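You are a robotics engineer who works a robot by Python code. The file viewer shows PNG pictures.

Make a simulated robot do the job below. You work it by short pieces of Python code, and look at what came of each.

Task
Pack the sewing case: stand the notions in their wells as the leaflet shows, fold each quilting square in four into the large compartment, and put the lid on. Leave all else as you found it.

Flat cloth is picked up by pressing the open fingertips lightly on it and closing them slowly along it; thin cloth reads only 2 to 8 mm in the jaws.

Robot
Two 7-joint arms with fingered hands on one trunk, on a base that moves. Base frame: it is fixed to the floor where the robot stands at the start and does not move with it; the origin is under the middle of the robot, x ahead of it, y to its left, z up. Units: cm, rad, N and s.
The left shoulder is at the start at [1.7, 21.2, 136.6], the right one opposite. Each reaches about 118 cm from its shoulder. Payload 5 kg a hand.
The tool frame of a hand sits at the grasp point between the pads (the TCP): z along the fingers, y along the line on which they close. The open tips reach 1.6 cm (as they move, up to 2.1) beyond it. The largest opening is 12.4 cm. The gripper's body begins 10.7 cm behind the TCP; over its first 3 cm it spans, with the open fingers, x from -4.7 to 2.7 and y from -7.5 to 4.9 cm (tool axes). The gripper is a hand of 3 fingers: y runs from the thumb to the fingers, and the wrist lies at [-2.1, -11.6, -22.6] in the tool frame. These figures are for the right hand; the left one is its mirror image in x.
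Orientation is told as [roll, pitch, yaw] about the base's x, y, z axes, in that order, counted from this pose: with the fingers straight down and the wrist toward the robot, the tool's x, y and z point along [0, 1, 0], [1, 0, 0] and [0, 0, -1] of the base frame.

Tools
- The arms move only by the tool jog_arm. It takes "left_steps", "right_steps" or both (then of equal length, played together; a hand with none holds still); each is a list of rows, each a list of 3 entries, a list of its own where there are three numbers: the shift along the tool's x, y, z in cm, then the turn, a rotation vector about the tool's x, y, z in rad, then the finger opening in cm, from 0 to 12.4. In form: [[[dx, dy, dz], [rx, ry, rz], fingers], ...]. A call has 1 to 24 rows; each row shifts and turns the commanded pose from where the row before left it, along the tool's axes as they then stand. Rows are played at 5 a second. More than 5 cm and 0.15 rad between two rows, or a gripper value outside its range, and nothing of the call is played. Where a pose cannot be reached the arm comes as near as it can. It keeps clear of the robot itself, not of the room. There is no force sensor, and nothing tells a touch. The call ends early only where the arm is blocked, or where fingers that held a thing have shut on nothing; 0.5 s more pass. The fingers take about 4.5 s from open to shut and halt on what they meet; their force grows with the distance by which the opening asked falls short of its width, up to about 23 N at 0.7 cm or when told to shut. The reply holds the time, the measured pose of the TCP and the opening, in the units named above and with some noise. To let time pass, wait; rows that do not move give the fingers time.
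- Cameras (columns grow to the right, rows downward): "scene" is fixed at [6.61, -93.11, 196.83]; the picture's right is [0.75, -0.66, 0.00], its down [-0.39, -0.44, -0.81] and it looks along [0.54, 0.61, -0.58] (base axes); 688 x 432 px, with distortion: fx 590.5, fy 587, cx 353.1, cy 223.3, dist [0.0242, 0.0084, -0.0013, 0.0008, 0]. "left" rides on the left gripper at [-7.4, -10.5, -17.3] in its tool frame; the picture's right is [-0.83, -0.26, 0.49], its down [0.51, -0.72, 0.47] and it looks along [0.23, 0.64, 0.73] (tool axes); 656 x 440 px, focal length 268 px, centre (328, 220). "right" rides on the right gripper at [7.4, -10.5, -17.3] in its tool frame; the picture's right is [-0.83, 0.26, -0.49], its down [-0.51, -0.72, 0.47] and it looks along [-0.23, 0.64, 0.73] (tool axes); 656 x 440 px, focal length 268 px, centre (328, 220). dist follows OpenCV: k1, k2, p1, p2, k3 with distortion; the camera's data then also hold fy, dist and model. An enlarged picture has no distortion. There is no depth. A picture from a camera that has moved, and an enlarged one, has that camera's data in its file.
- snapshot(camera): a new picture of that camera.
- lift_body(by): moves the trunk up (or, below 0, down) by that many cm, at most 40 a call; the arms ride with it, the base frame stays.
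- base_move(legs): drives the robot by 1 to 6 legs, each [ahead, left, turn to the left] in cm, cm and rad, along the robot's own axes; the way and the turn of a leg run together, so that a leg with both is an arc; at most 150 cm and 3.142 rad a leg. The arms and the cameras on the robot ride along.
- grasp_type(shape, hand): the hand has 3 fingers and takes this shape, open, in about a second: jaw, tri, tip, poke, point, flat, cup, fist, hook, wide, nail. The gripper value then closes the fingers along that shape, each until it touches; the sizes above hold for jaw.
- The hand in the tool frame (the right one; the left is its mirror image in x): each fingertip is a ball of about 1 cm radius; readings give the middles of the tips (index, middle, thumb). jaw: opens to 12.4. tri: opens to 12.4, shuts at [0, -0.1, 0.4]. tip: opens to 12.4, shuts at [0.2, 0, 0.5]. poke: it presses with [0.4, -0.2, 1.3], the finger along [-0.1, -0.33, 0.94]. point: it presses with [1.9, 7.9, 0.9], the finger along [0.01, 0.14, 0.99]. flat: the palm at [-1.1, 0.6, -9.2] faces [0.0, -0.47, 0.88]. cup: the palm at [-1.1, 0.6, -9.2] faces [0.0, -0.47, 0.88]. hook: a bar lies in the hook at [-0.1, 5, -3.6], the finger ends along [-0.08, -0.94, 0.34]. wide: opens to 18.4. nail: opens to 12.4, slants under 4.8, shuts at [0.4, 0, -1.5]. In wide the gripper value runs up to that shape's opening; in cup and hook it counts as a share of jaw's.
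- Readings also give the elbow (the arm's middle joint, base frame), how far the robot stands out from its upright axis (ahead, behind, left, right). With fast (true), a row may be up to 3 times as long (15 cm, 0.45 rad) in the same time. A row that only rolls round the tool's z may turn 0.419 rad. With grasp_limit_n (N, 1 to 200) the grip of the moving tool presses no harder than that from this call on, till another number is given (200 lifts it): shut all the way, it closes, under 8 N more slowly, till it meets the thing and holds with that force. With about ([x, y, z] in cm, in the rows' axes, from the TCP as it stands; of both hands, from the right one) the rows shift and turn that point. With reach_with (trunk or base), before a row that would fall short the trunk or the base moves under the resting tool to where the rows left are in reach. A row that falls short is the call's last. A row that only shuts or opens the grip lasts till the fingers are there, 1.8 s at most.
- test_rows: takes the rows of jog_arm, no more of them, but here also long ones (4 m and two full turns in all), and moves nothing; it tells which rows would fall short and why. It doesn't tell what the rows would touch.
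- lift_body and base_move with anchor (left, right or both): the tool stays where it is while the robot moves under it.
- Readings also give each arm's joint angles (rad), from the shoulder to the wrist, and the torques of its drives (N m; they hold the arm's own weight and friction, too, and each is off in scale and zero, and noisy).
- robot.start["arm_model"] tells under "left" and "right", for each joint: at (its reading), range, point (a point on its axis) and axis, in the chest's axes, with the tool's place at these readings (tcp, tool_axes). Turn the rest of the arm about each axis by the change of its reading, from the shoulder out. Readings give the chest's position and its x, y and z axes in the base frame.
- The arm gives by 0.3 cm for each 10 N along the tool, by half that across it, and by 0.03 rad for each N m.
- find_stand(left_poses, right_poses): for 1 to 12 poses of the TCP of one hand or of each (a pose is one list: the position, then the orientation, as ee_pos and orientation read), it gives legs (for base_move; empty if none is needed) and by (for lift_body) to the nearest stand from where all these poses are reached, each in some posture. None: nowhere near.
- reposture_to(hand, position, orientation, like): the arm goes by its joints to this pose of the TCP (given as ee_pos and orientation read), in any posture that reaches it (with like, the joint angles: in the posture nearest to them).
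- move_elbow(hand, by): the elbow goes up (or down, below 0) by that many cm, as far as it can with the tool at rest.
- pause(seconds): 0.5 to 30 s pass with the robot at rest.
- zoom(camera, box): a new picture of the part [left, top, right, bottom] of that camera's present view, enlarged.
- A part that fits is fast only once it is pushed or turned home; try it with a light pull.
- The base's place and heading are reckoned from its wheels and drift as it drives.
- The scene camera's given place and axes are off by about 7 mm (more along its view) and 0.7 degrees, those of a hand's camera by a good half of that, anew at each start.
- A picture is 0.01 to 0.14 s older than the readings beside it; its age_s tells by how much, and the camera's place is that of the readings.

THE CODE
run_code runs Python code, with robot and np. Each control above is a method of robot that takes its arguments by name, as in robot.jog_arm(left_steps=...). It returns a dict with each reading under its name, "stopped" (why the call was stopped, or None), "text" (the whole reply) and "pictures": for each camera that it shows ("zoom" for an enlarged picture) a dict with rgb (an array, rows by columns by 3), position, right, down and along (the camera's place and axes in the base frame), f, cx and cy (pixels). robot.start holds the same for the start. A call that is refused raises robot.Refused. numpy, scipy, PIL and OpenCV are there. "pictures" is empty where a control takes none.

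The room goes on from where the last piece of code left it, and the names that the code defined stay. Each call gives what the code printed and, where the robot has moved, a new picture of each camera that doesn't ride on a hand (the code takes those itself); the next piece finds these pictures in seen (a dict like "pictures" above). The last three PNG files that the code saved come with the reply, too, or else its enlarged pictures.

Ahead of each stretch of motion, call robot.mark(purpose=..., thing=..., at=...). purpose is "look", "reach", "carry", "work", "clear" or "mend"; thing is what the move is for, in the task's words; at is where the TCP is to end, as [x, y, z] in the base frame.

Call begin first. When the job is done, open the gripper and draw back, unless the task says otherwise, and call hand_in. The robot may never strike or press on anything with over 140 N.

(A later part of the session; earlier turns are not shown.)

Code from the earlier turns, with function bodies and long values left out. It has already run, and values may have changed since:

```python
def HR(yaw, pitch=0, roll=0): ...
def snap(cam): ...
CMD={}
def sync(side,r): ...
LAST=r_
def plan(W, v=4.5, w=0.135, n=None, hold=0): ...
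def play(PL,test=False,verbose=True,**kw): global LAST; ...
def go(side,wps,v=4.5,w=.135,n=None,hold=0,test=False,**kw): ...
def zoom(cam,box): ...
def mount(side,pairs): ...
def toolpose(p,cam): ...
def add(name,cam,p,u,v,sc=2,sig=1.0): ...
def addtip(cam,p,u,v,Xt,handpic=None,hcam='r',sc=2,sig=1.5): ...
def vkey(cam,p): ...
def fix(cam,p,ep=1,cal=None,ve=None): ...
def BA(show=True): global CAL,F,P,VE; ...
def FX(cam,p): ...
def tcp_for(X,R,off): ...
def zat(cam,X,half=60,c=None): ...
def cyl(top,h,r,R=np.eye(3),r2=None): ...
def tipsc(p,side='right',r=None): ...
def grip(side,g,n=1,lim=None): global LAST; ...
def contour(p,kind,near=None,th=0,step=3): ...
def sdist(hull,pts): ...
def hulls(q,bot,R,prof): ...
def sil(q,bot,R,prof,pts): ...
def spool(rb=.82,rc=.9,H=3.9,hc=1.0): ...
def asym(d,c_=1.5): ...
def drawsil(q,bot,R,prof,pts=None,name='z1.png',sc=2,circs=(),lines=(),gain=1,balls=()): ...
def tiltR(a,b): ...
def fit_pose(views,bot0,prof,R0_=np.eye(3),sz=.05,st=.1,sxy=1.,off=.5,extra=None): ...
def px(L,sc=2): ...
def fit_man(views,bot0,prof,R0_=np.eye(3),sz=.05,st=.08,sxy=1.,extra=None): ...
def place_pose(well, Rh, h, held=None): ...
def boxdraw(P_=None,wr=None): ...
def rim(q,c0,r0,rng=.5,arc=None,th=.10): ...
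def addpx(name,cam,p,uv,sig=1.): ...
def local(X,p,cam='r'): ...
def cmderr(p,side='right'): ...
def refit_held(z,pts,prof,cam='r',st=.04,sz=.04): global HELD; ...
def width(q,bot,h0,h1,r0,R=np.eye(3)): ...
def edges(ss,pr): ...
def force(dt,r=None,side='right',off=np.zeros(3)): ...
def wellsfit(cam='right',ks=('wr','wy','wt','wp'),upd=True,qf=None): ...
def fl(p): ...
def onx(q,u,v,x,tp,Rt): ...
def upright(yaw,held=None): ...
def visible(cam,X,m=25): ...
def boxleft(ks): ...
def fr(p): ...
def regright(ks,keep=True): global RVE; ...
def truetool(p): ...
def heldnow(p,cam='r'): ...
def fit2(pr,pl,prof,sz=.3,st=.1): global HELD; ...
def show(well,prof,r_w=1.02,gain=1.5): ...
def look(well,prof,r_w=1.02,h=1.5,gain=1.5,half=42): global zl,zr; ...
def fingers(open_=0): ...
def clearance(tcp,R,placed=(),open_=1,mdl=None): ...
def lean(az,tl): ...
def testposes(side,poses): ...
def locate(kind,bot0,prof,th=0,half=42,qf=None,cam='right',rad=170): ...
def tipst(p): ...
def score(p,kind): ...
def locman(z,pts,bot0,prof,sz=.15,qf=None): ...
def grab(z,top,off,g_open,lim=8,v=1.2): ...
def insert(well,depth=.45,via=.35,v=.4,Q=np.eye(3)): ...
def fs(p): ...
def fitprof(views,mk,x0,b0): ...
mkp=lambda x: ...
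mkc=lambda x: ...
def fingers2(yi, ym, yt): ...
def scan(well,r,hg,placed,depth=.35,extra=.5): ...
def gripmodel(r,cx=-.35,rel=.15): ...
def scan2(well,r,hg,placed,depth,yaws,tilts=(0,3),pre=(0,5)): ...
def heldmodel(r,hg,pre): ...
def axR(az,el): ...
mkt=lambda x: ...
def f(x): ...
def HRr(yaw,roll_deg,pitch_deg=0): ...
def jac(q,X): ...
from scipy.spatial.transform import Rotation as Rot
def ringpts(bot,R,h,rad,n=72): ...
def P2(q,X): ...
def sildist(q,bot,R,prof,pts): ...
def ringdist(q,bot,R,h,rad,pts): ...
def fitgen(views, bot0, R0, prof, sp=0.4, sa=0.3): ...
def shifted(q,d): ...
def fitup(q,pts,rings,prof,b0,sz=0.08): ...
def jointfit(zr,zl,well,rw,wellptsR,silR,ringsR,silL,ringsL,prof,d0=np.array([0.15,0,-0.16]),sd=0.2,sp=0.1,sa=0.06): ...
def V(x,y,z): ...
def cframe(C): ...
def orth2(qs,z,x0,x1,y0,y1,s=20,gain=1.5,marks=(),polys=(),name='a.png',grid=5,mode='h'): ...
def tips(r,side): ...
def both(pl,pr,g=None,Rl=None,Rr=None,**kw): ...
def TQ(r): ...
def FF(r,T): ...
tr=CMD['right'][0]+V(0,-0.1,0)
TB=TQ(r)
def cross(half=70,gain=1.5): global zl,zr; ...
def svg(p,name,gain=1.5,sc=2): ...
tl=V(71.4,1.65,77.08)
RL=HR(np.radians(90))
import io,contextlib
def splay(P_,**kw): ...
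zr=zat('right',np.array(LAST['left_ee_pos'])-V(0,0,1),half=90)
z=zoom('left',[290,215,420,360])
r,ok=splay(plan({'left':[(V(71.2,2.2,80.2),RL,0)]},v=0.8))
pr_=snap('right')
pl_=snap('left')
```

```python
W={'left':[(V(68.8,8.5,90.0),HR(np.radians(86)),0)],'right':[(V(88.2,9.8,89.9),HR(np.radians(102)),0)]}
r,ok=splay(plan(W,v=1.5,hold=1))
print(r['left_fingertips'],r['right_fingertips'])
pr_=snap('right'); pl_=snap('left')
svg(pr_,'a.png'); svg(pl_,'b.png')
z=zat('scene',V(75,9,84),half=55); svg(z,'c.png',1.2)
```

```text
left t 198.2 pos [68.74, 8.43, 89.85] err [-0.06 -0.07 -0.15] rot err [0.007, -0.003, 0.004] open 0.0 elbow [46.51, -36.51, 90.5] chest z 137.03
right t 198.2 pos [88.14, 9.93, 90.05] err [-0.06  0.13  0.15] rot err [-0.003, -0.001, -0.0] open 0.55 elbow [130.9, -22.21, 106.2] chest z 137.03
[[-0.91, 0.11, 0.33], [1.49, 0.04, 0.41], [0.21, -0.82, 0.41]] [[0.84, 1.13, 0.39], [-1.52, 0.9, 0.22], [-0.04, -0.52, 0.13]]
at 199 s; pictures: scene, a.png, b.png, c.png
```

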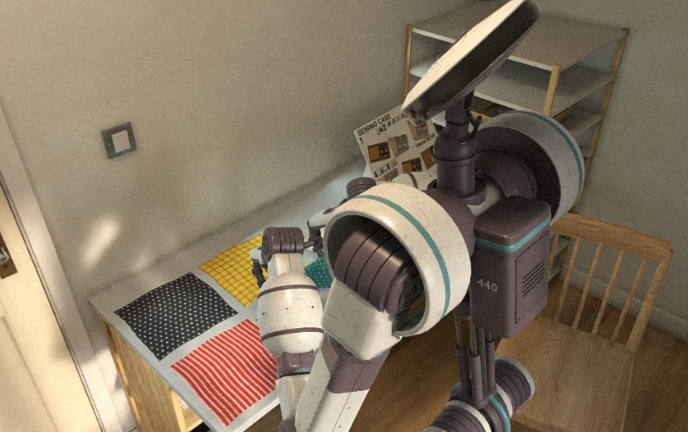

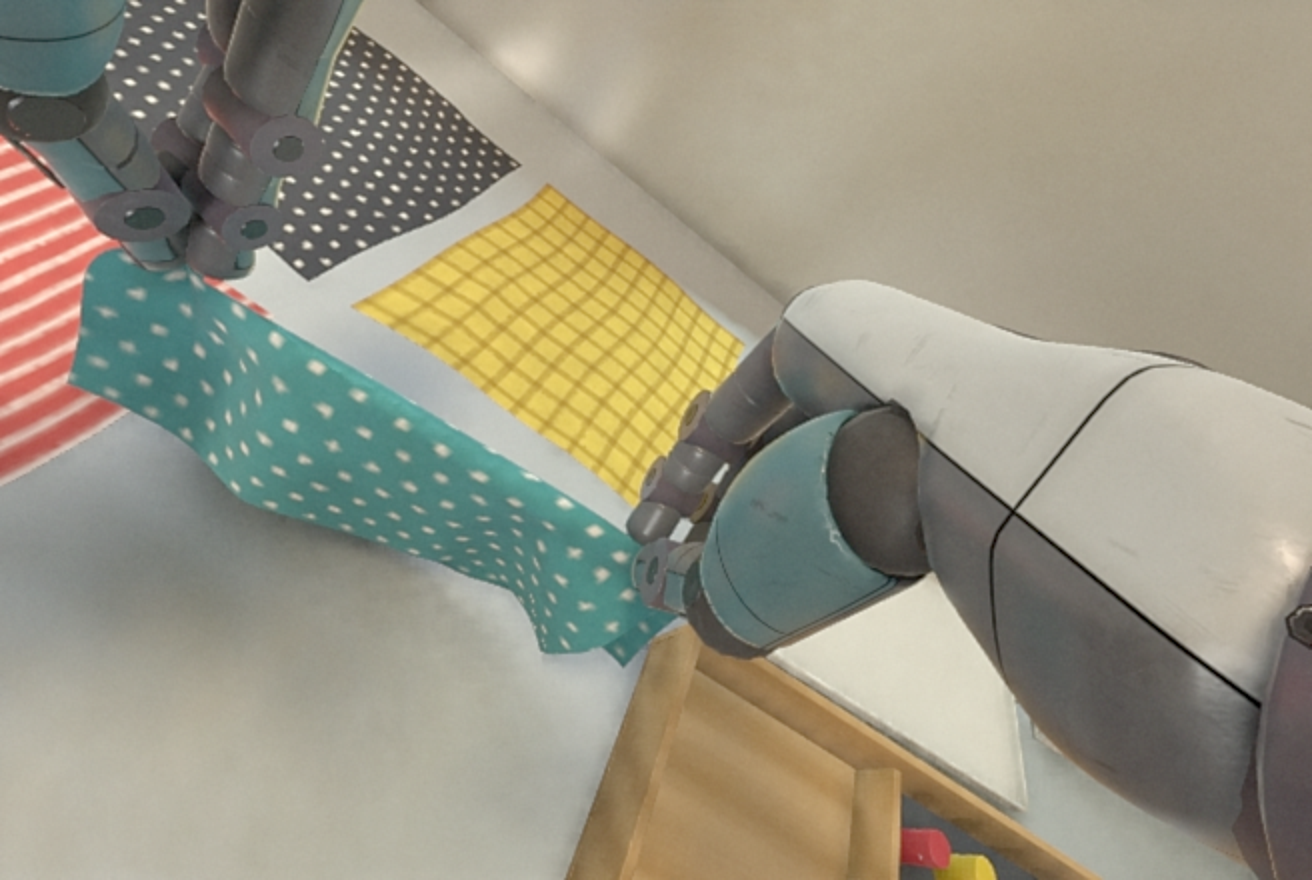

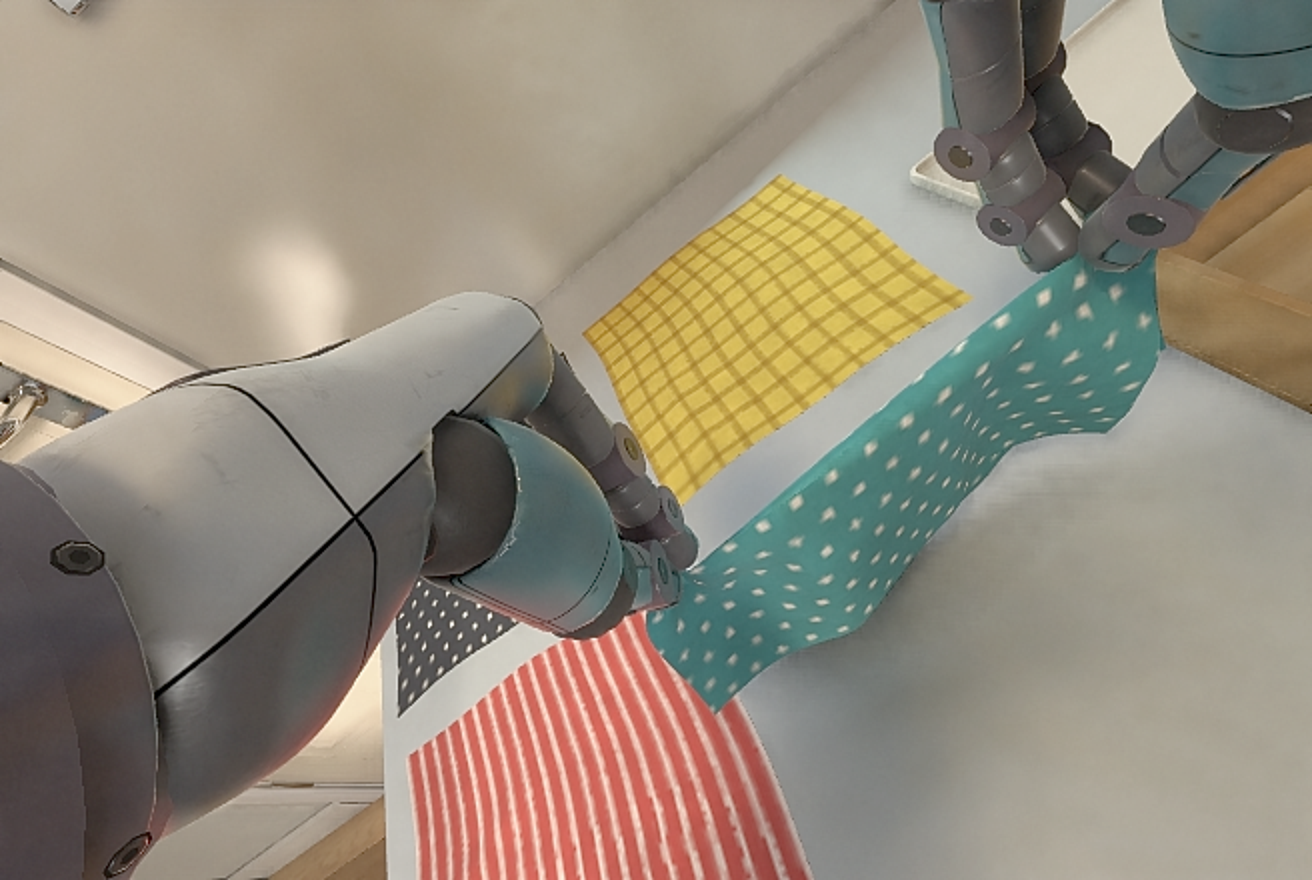

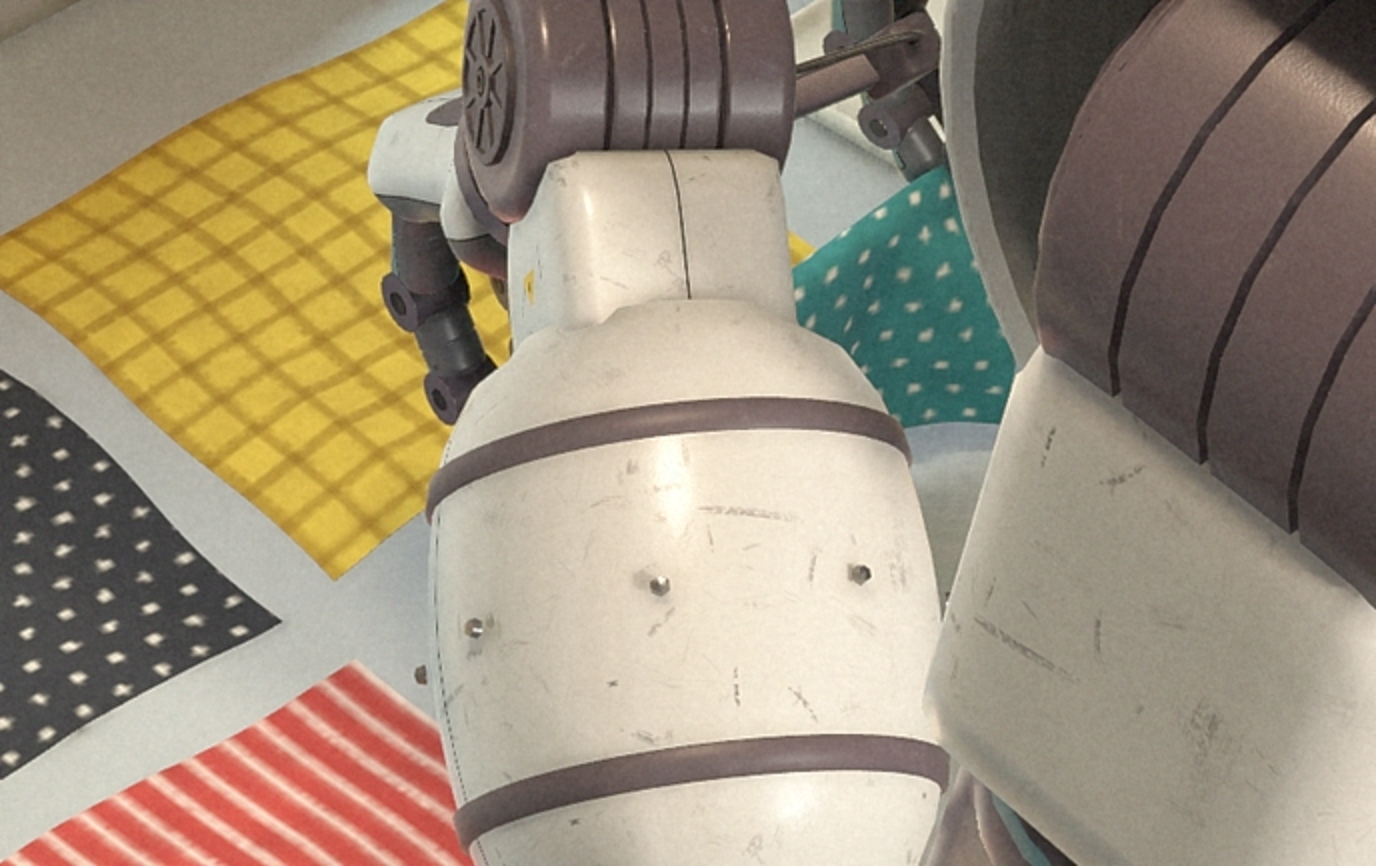

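```python
def HP(yaw,pitch): return HR(np.radians(yaw),np.radians(pitch))
print(HP(90,15)[:,2])
pl0=CMD['left'][0].copy(); pr0=CMD['right'][0].copy()
def lw(dy,z,p): 
    d=V(-0.07*dy,dy,0)
    return (V(*(pl0+d)[:2],z),HP(86,p),0),(V(*(pr0+d)[:2],z-0.1),HP(102,p),0)
way=[lw(-3.2,87.6,3),lw(-9.5,82.3,10),lw(-14.6,78.5,15)]
robot.mark(purpose='work',thing='teal quilting square',at=way[-1][1][0].round(1).tolist())
W={'left':[w[0] for w in way],'right':[w[1] for w in way]}
P_=plan(W,v=1.4)
play(P_,test=True)
r,ok=splay(P_)
pr_=snap('right'); pl_=snap('left')
svg(pr_,'a.png'); svg(pl_,'b.png')
```

```text
[ 0.    0.26 -0.97]
every row is in reach
left fingertips at the last pose, as now bent (base frame): [[70.8, -6.0, 78.0], [68.4, -5.9, 77.9], [69.5, -6.8, 77.7]]
right fingertips at the last pose, as now bent (base frame): [[88.1, -3.7, 78.4], [90.5, -3.4, 78.6], [89.3, -5.1, 78.3]]
left t 202.3 pos [69.79, -6.12, 78.31] err [-0.03 -0.02 -0.19] rot err [0.001, -0.007, 0.001] open 0.0 elbow [43.1, -60.5, 93.5] chest z 136.98
right t 202.3 pos [89.16, -4.67, 78.5] err [-0.06  0.13  0.1 ] rot err [-0.004, -0.003, -0.002] open 0.55 elbow [134.7, -38.41, 104.78] chest z 136.98
at 202 s; pictures: scene, a.png, b.png
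```

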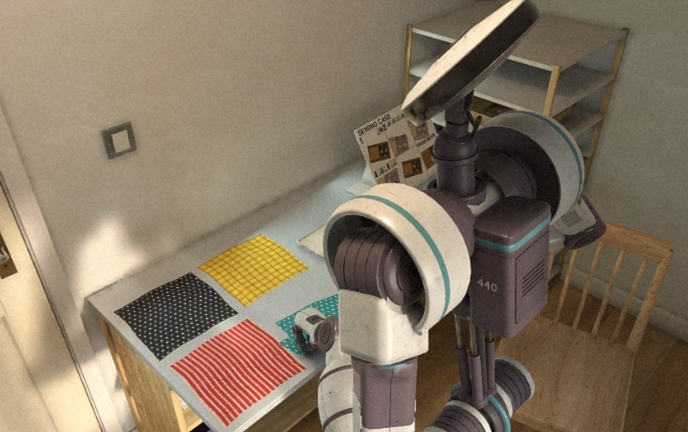

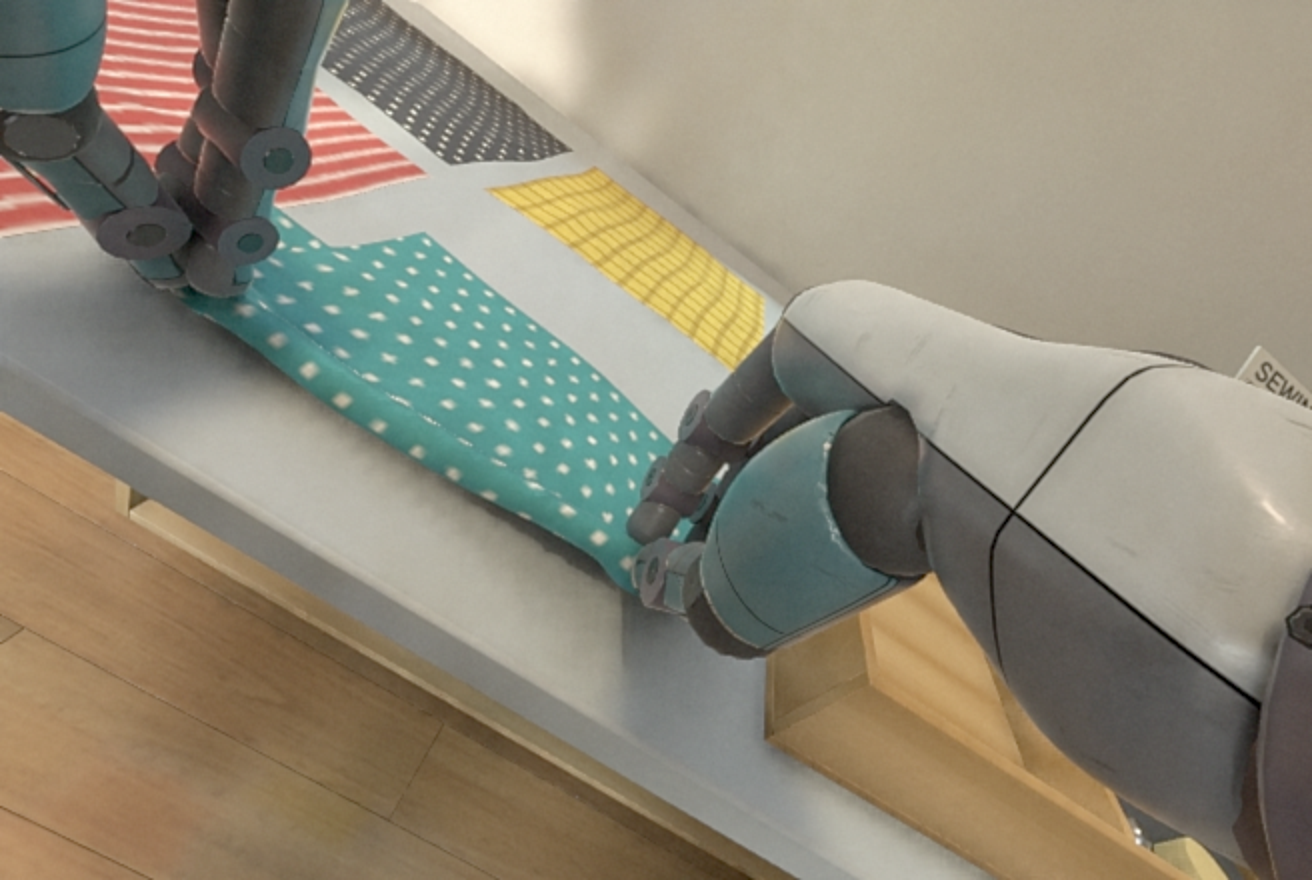

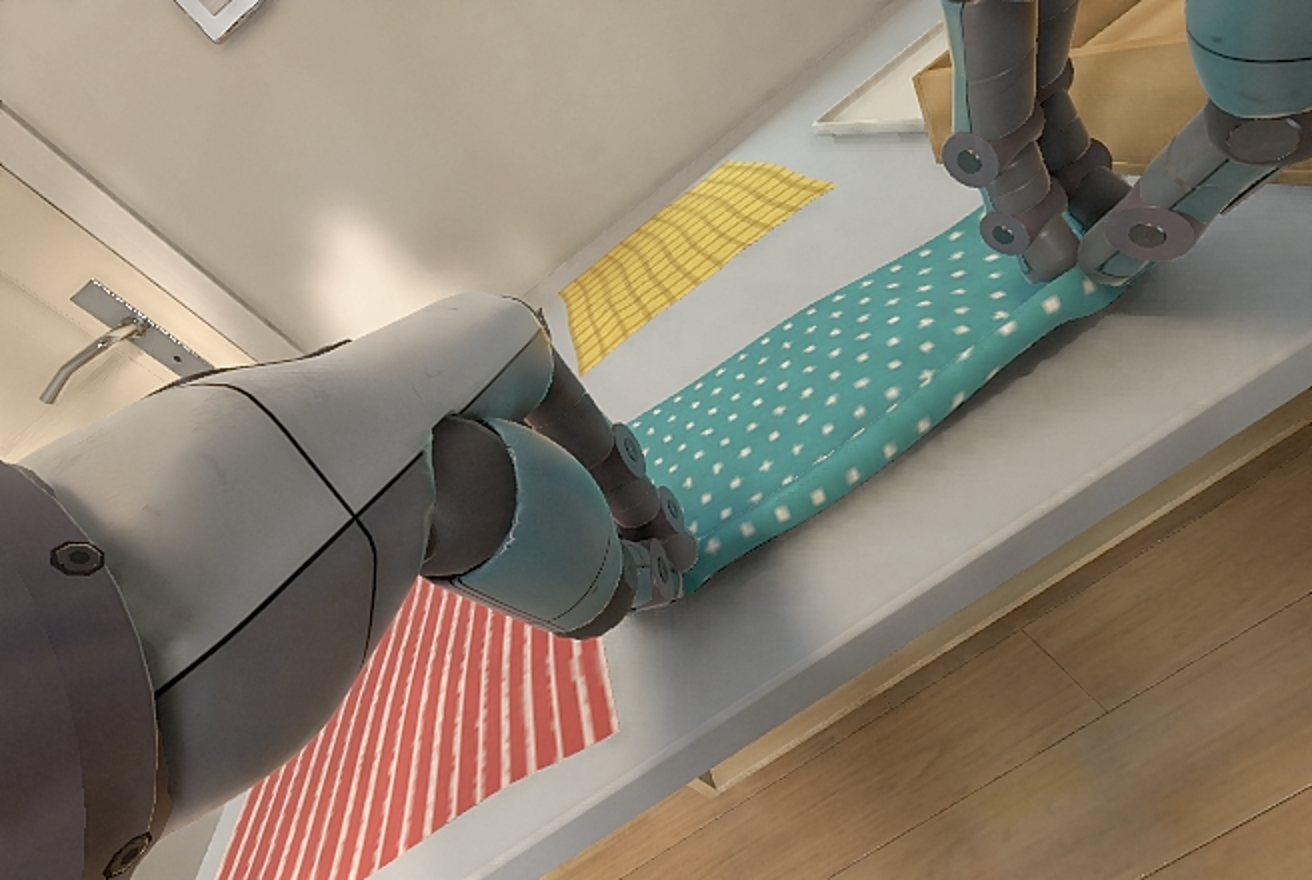

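```python
z=zoom('right',[60,70,260,204]); svg(z,'a.png')
z=zat('scene',V(69,0,77),half=28); svg(z,'b.png',1.2)
orth2([fix('l',pl_),fix('r',pr_)],76.0,61,95,-11,13,s=20,marks=tips(LAST,'left')+tips(LAST,'right'),name='c.png')
```

```text
at 206 s; pictures: a.png, b.png, c.png
```

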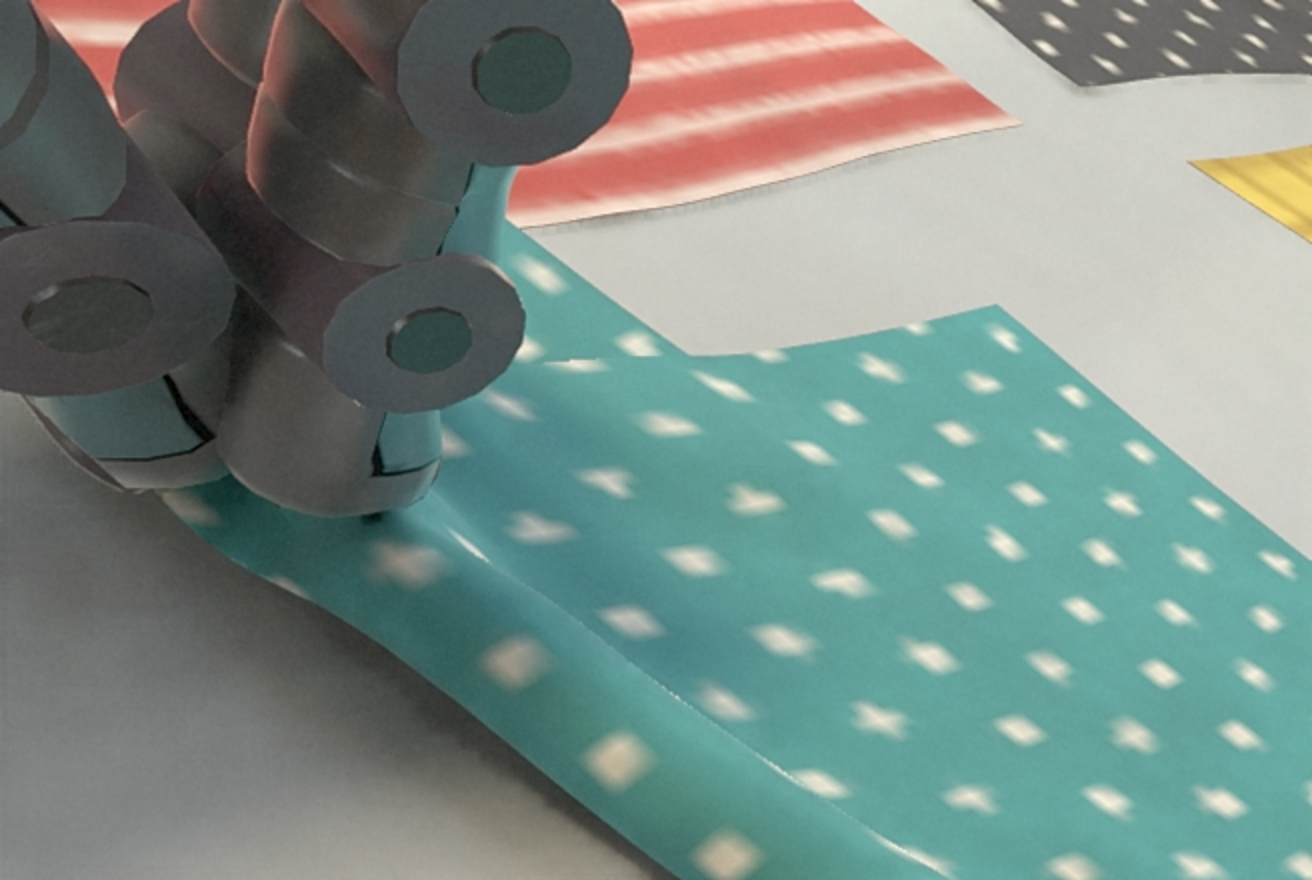

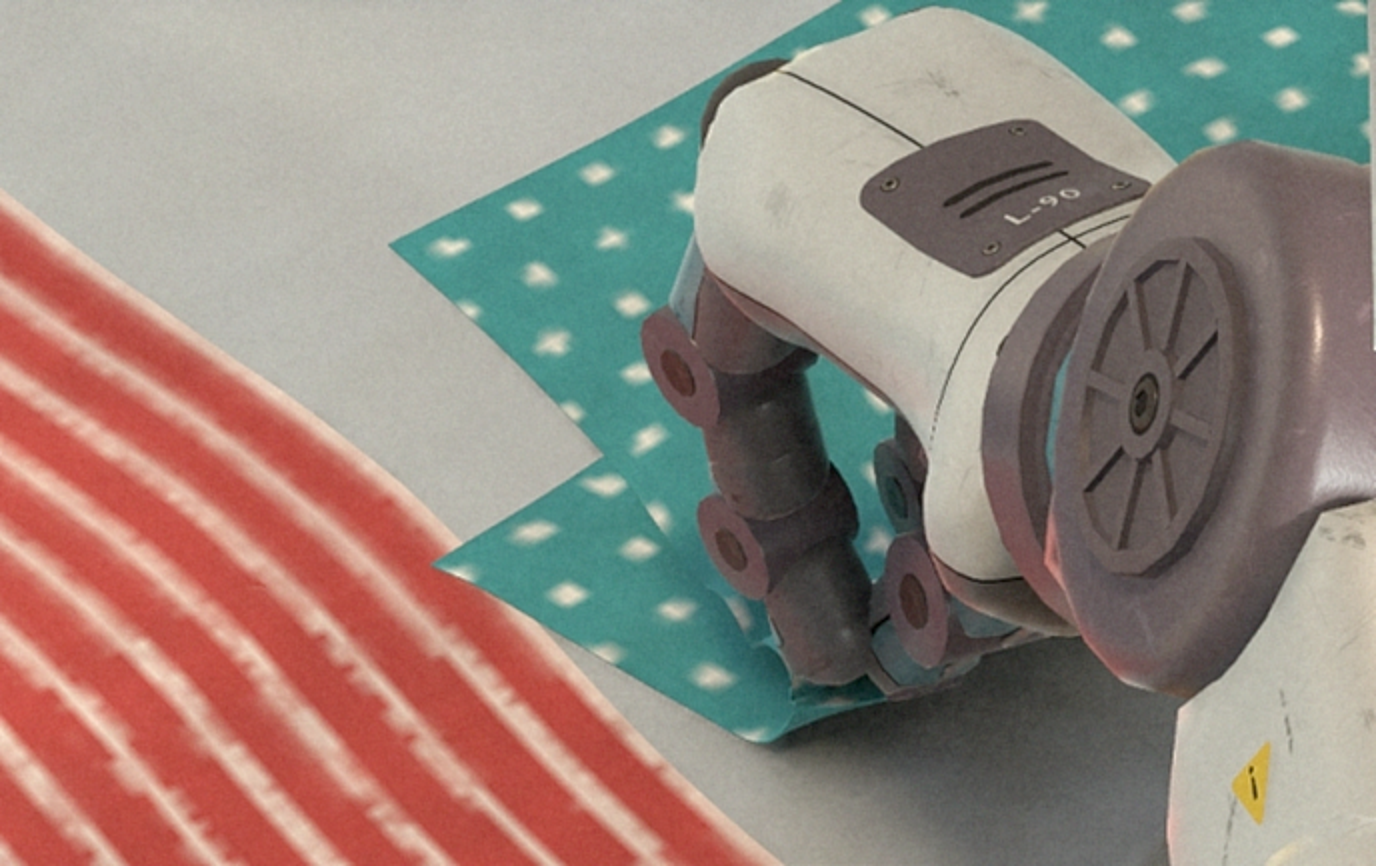

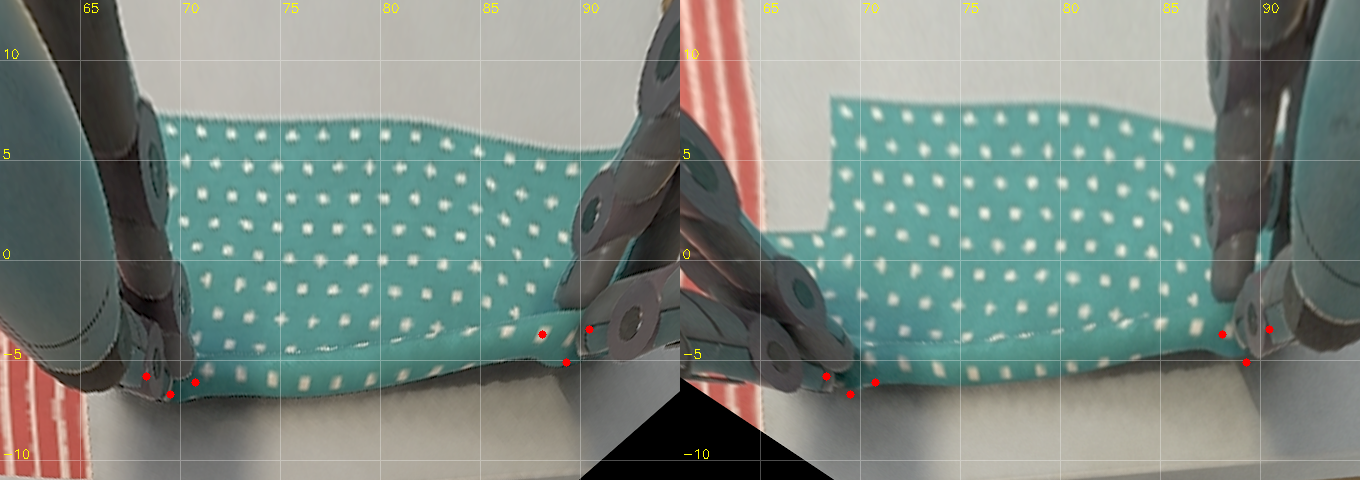

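```python
pl0=CMD['left'][0].copy(); pr0=CMD['right'][0].copy()
robot.mark(purpose='clear',thing='teal quilting square',at=[90,0,86])
W={'left':[(pl0+V(0,0,0.5),HP(86,15),2.5)],'right':[(pr0+V(0,0,0.5),HP(102,15),2.5)]}
r,ok=splay(plan(W,v=1,n=6))
W={'left':[(pl0+V(0,0,3.5),HP(86,10),4.5),(V(68,2,86),HP(86,0),5)],'right':[(pr0+V(0,0,3.5),HP(102,10),4.5),(V(90,3,86),HP(102,0),5)]}
r,ok=splay(plan(W,v=[1.2,2.5],hold=1))
pr_=snap('right'); pl_=snap('left')
svg(pr_,'a.png'); svg(pl_,'b.png')
orth2([fix('l',pl_),fix('r',pr_)],76.0,61,95,-11,13,s=20,name='c.png')
```

```text
left t 209.2 pos [69.81, -6.09, 78.82] err [-0.01  0.01 -0.18] rot err [0.001, -0.007, 0.001] open 2.42 elbow [43.11, -60.4, 93.49] chest z 137.0
right t 209.2 pos [89.19, -4.66, 79.05] err [-0.03  0.14  0.15] rot err [-0.004, -0.003, -0.002] open 2.5 elbow [134.79, -38.3, 104.99] chest z 137.0
left t 211.6 pos [67.9, 1.95, 85.85] err [-0.1  -0.05 -0.15] rot err [0.004, -0.005, 0.0] open 4.88 elbow [44.3, -44.4, 90.21] chest z 136.96
right t 211.6 pos [90.03, 3.12, 86.12] err [0.03 0.12 0.12] rot err [-0.003, -0.003, -0.0] open 4.85 elbow [133.9, -27.8, 106.49] chest z 136.96
at 212 s; pictures: scene, a.png, b.png, c.png
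```

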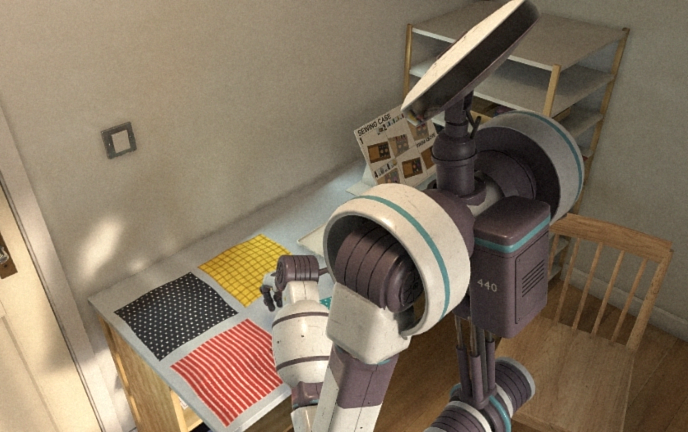

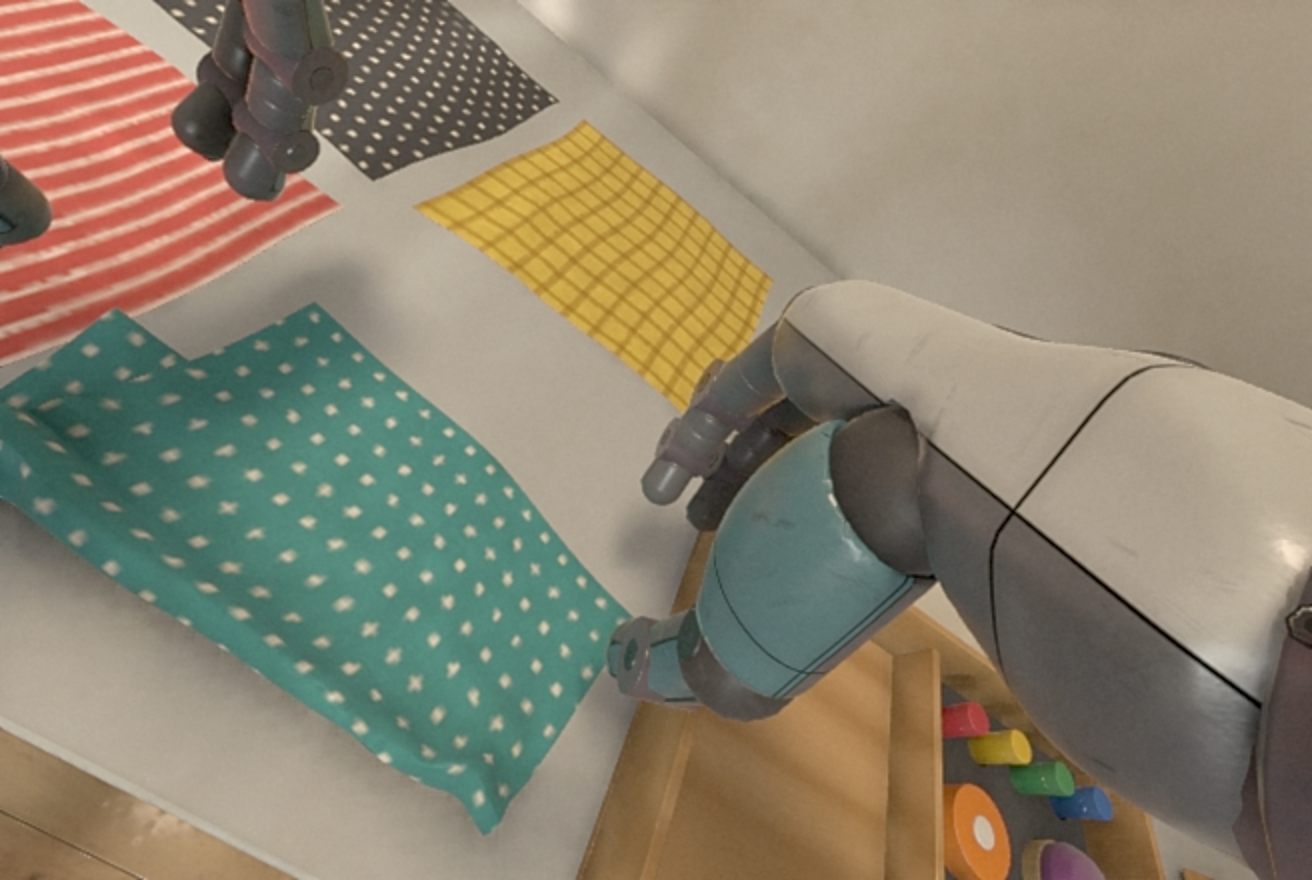

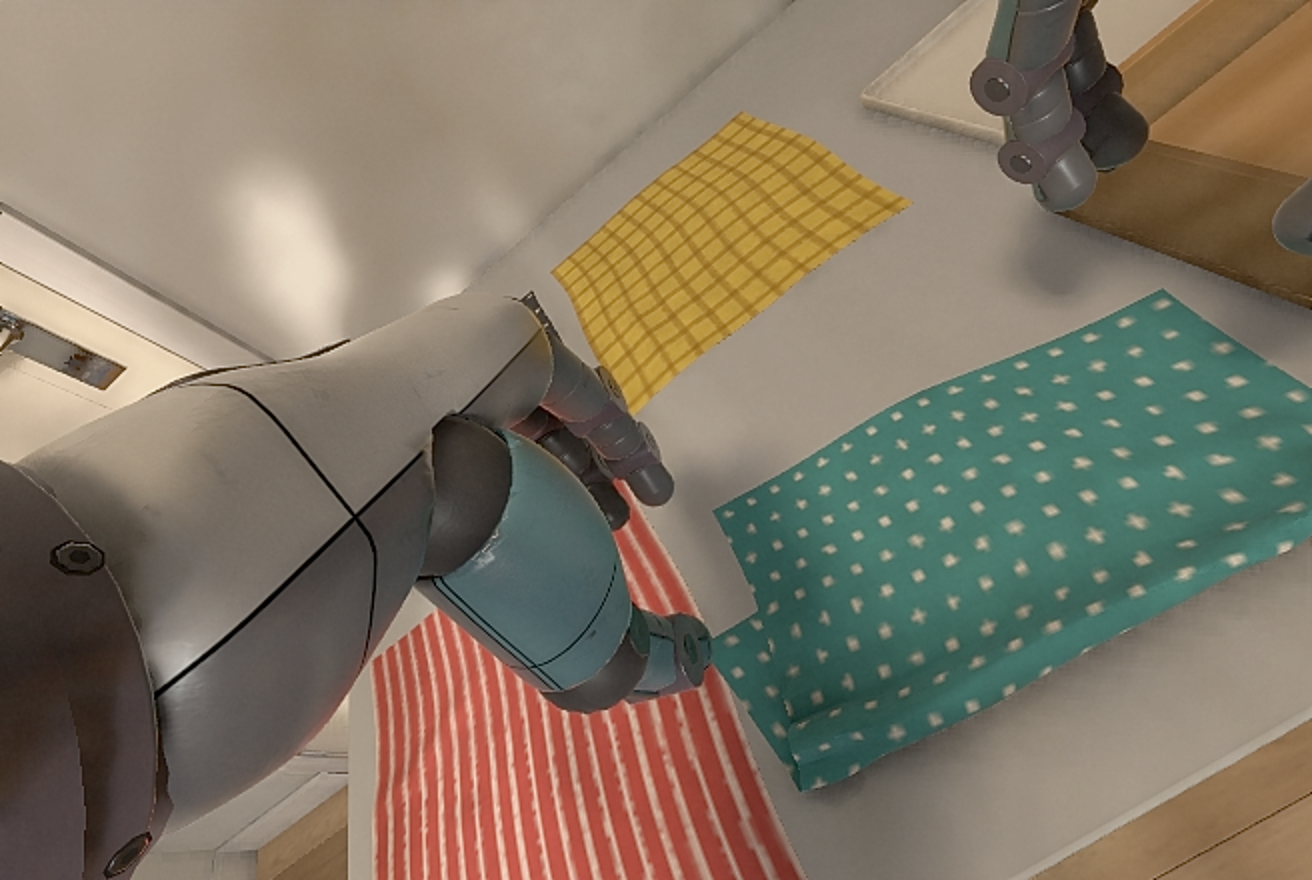

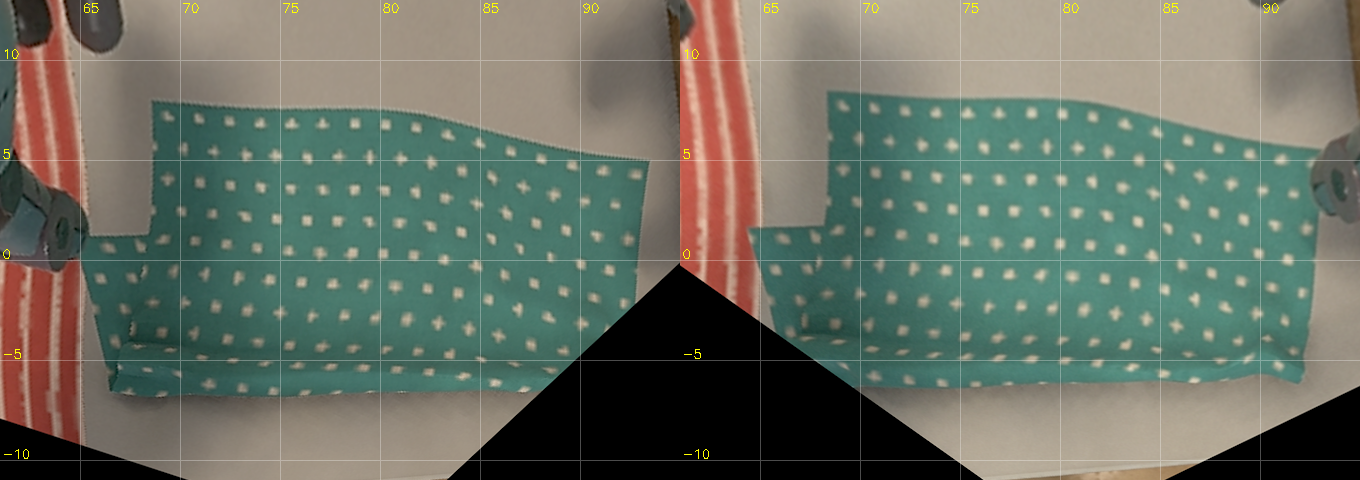

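```python
z=zoom('left',[345,290,485,410]); svg(z,'a.png',1.7)
z=zoom('right',[160,320,300,425]); svg(z,'b.png',1.7)
z=zoom('right',[0,140,170,280]); svg(z,'c.png',1.7)
```

```text
at 212 s; pictures: a.png, b.png, c.png
```

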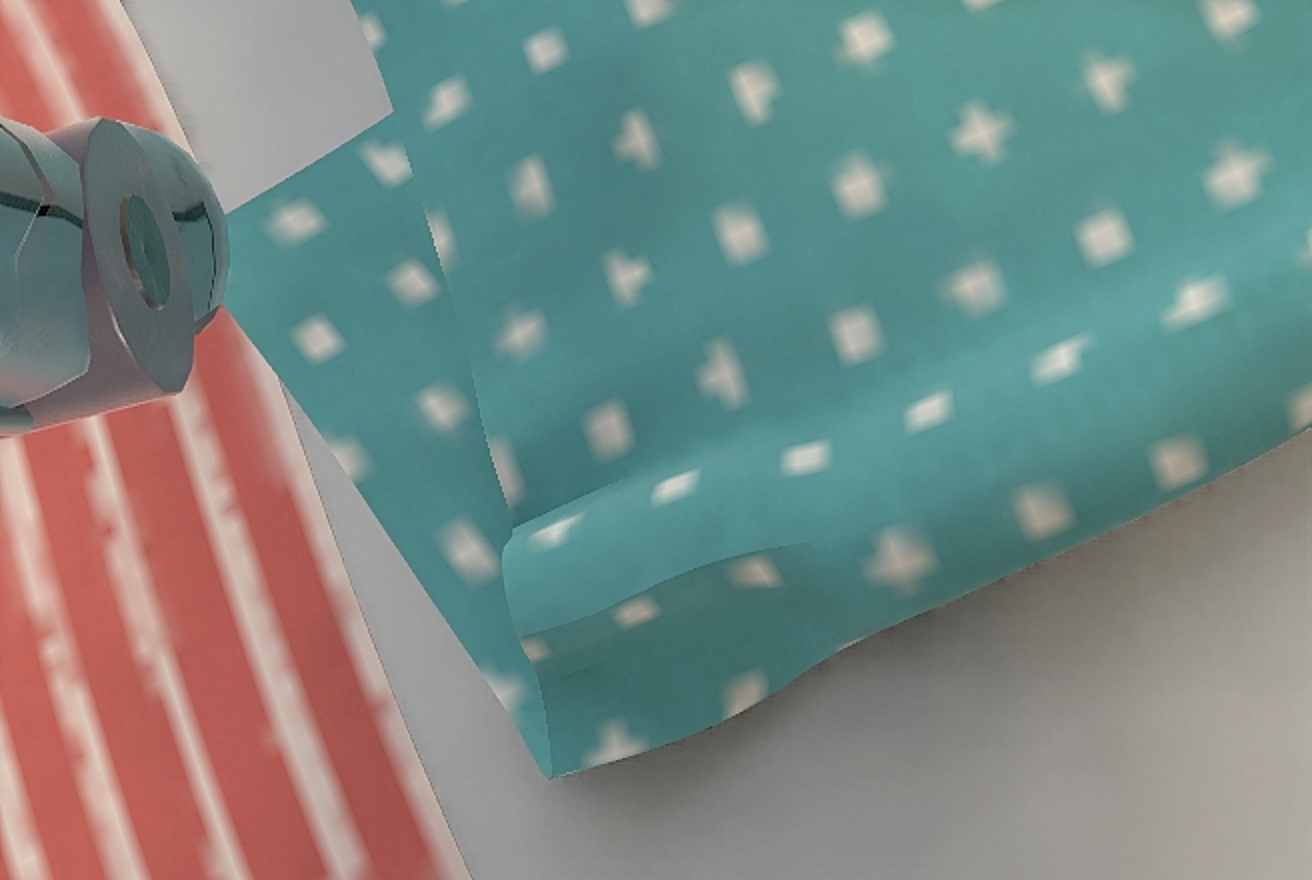

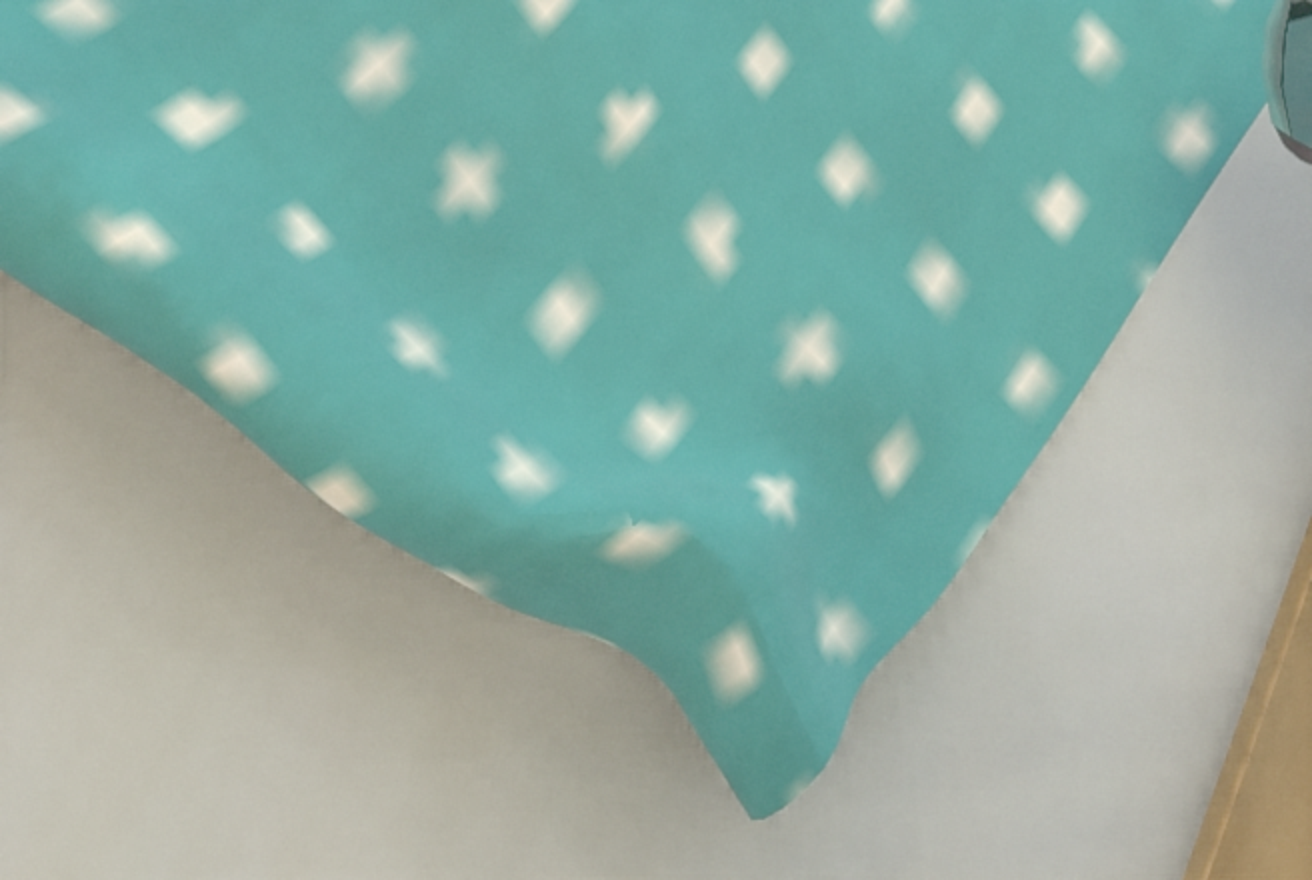

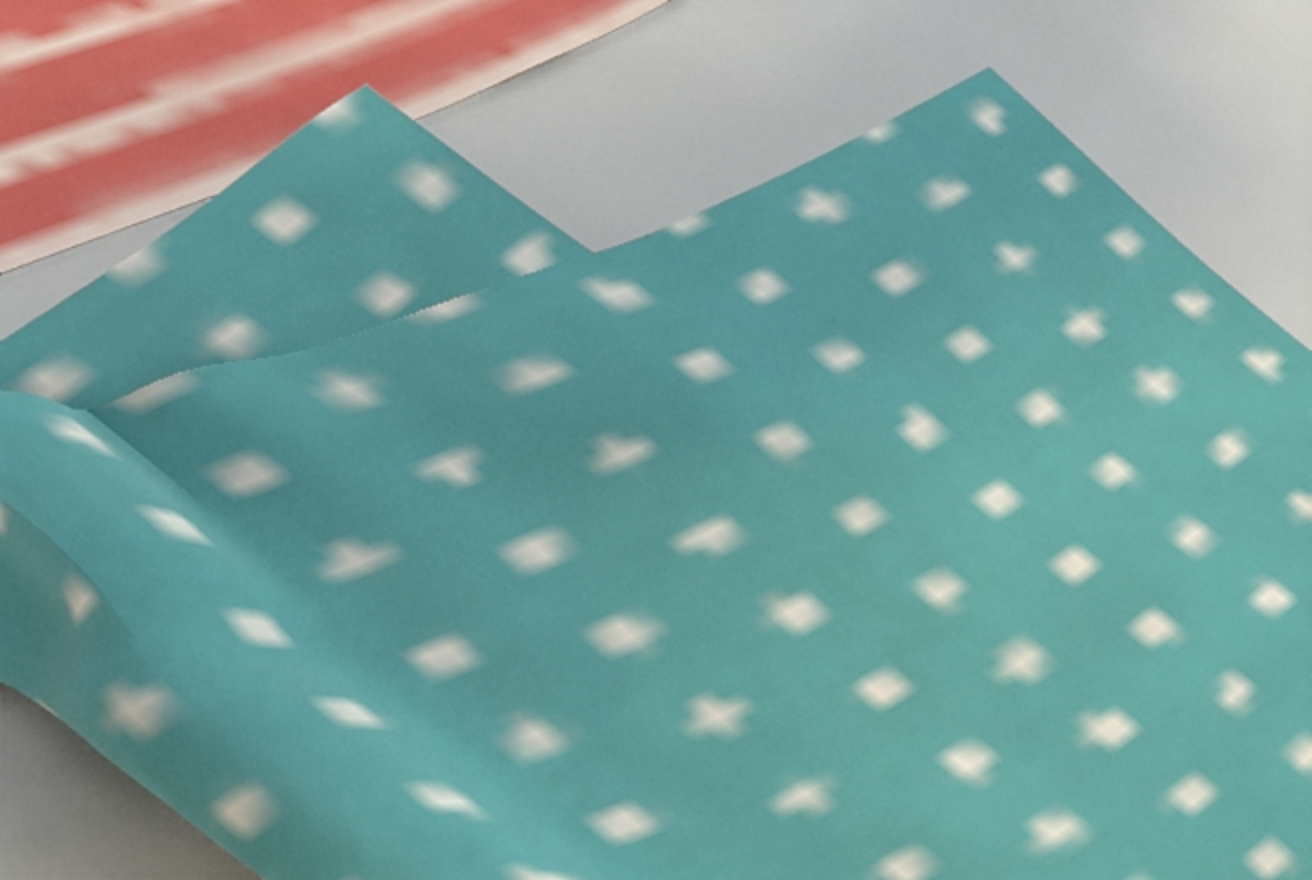

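```python
def rows_for(side,poses):
    p,R,g=CMD[side]; out=[]
    for P_,R_,g_ in poses:
        out.append([(R.T@(P_-p)).round(3).tolist(),Rot.from_matrix(R.T@R_).as_rotvec().round(4).tolist(),float(g_)]); p,R=P_,R_
    return out
def test2(L,R_):
    t=robot.test_rows(left_steps=rows_for('left',L),right_steps=rows_for('right',R_))
    print('\n'.join(l for l in t['text'].split('\n') if 'fingertips' not in l))
for nearleft in (True,False):
  for sp in (7,8.5):
    a,b=(-7,-7+sp) if nearleft else (-7+sp,-7)
    print('left near' if nearleft else 'right near',sp)
    L=[(V(70,a,86),HP(45,0),4),(V(80,a,84),HP(4,0),4),(V(87,a,82),HP(4,0),4),(V(87,a,77.3),HP(4,0),4),(V(92,a+3,105),HP(6,0),0),(V(110,a+7,104),HP(6,0),0),(V(99,a+6,90),HP(6,0),0),(V(108,a+7,81),HP(6,0),2)]
    R_=[(V(92,b,86),HP(140,0),4),(V(92,b,84),HP(184,0),4),(V(87,b,82),HP(184,0),4),(V(87,b,77.3),HP(184,0),4),(V(92,b+3,105),HP(186,0),0),(V(110,b+7,104),HP(186,0),0),(V(99,b+6,90),HP(186,0),0),(V(108,b+7,81),HP(186,0),2)]
    test2(L,R_)
```

```text
left near 7
every row is in reach
left near 8.5
every row is in reach
right near 7
every row is in reach
right near 8.5
every row is in reach
at 212 s; pictures: scene
```

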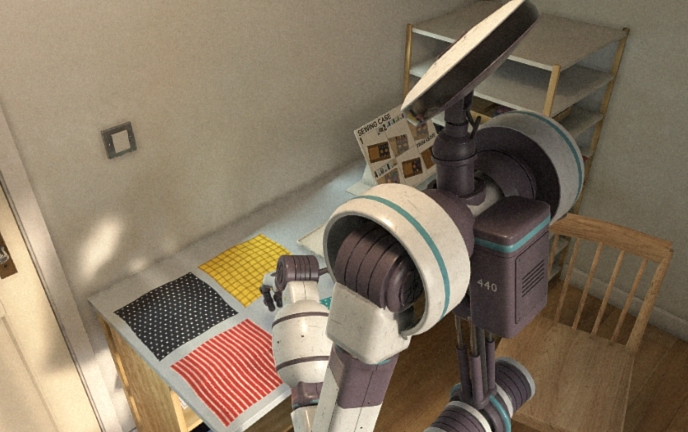

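```python
for nearleft in (True,False):
  for sp in (1,3,5,6):
    a,b=(-7,-7+sp) if nearleft else (-7+sp,-7)
    print('left near' if nearleft else 'right near',sp)
    L=[(V(70,a,86),HP(45,0),4),(V(75,a,84),HP(4,0),4),(V(87,a,82),HP(4,0),4),(V(87,a,77.3),HP(4,0),4)]
    R_=[(V(92,b,86),HP(140,0),4),(V(95,b,84),HP(184,0),4),(V(87,b,82),HP(184,0),4),(V(87,b,77.3),HP(184,0),4)]
    test2(L,R_)
```

```text
left near 1
every row is in reach
left near 3
every row is in reach
left near 5
every row is in reach
left near 6
every row is in reach
right near 1
every row is in reach
right near 3
every row is in reach
right near 5
every row is in reach
right near 6
every row is in reach
at 212 s; pictures: scene
```

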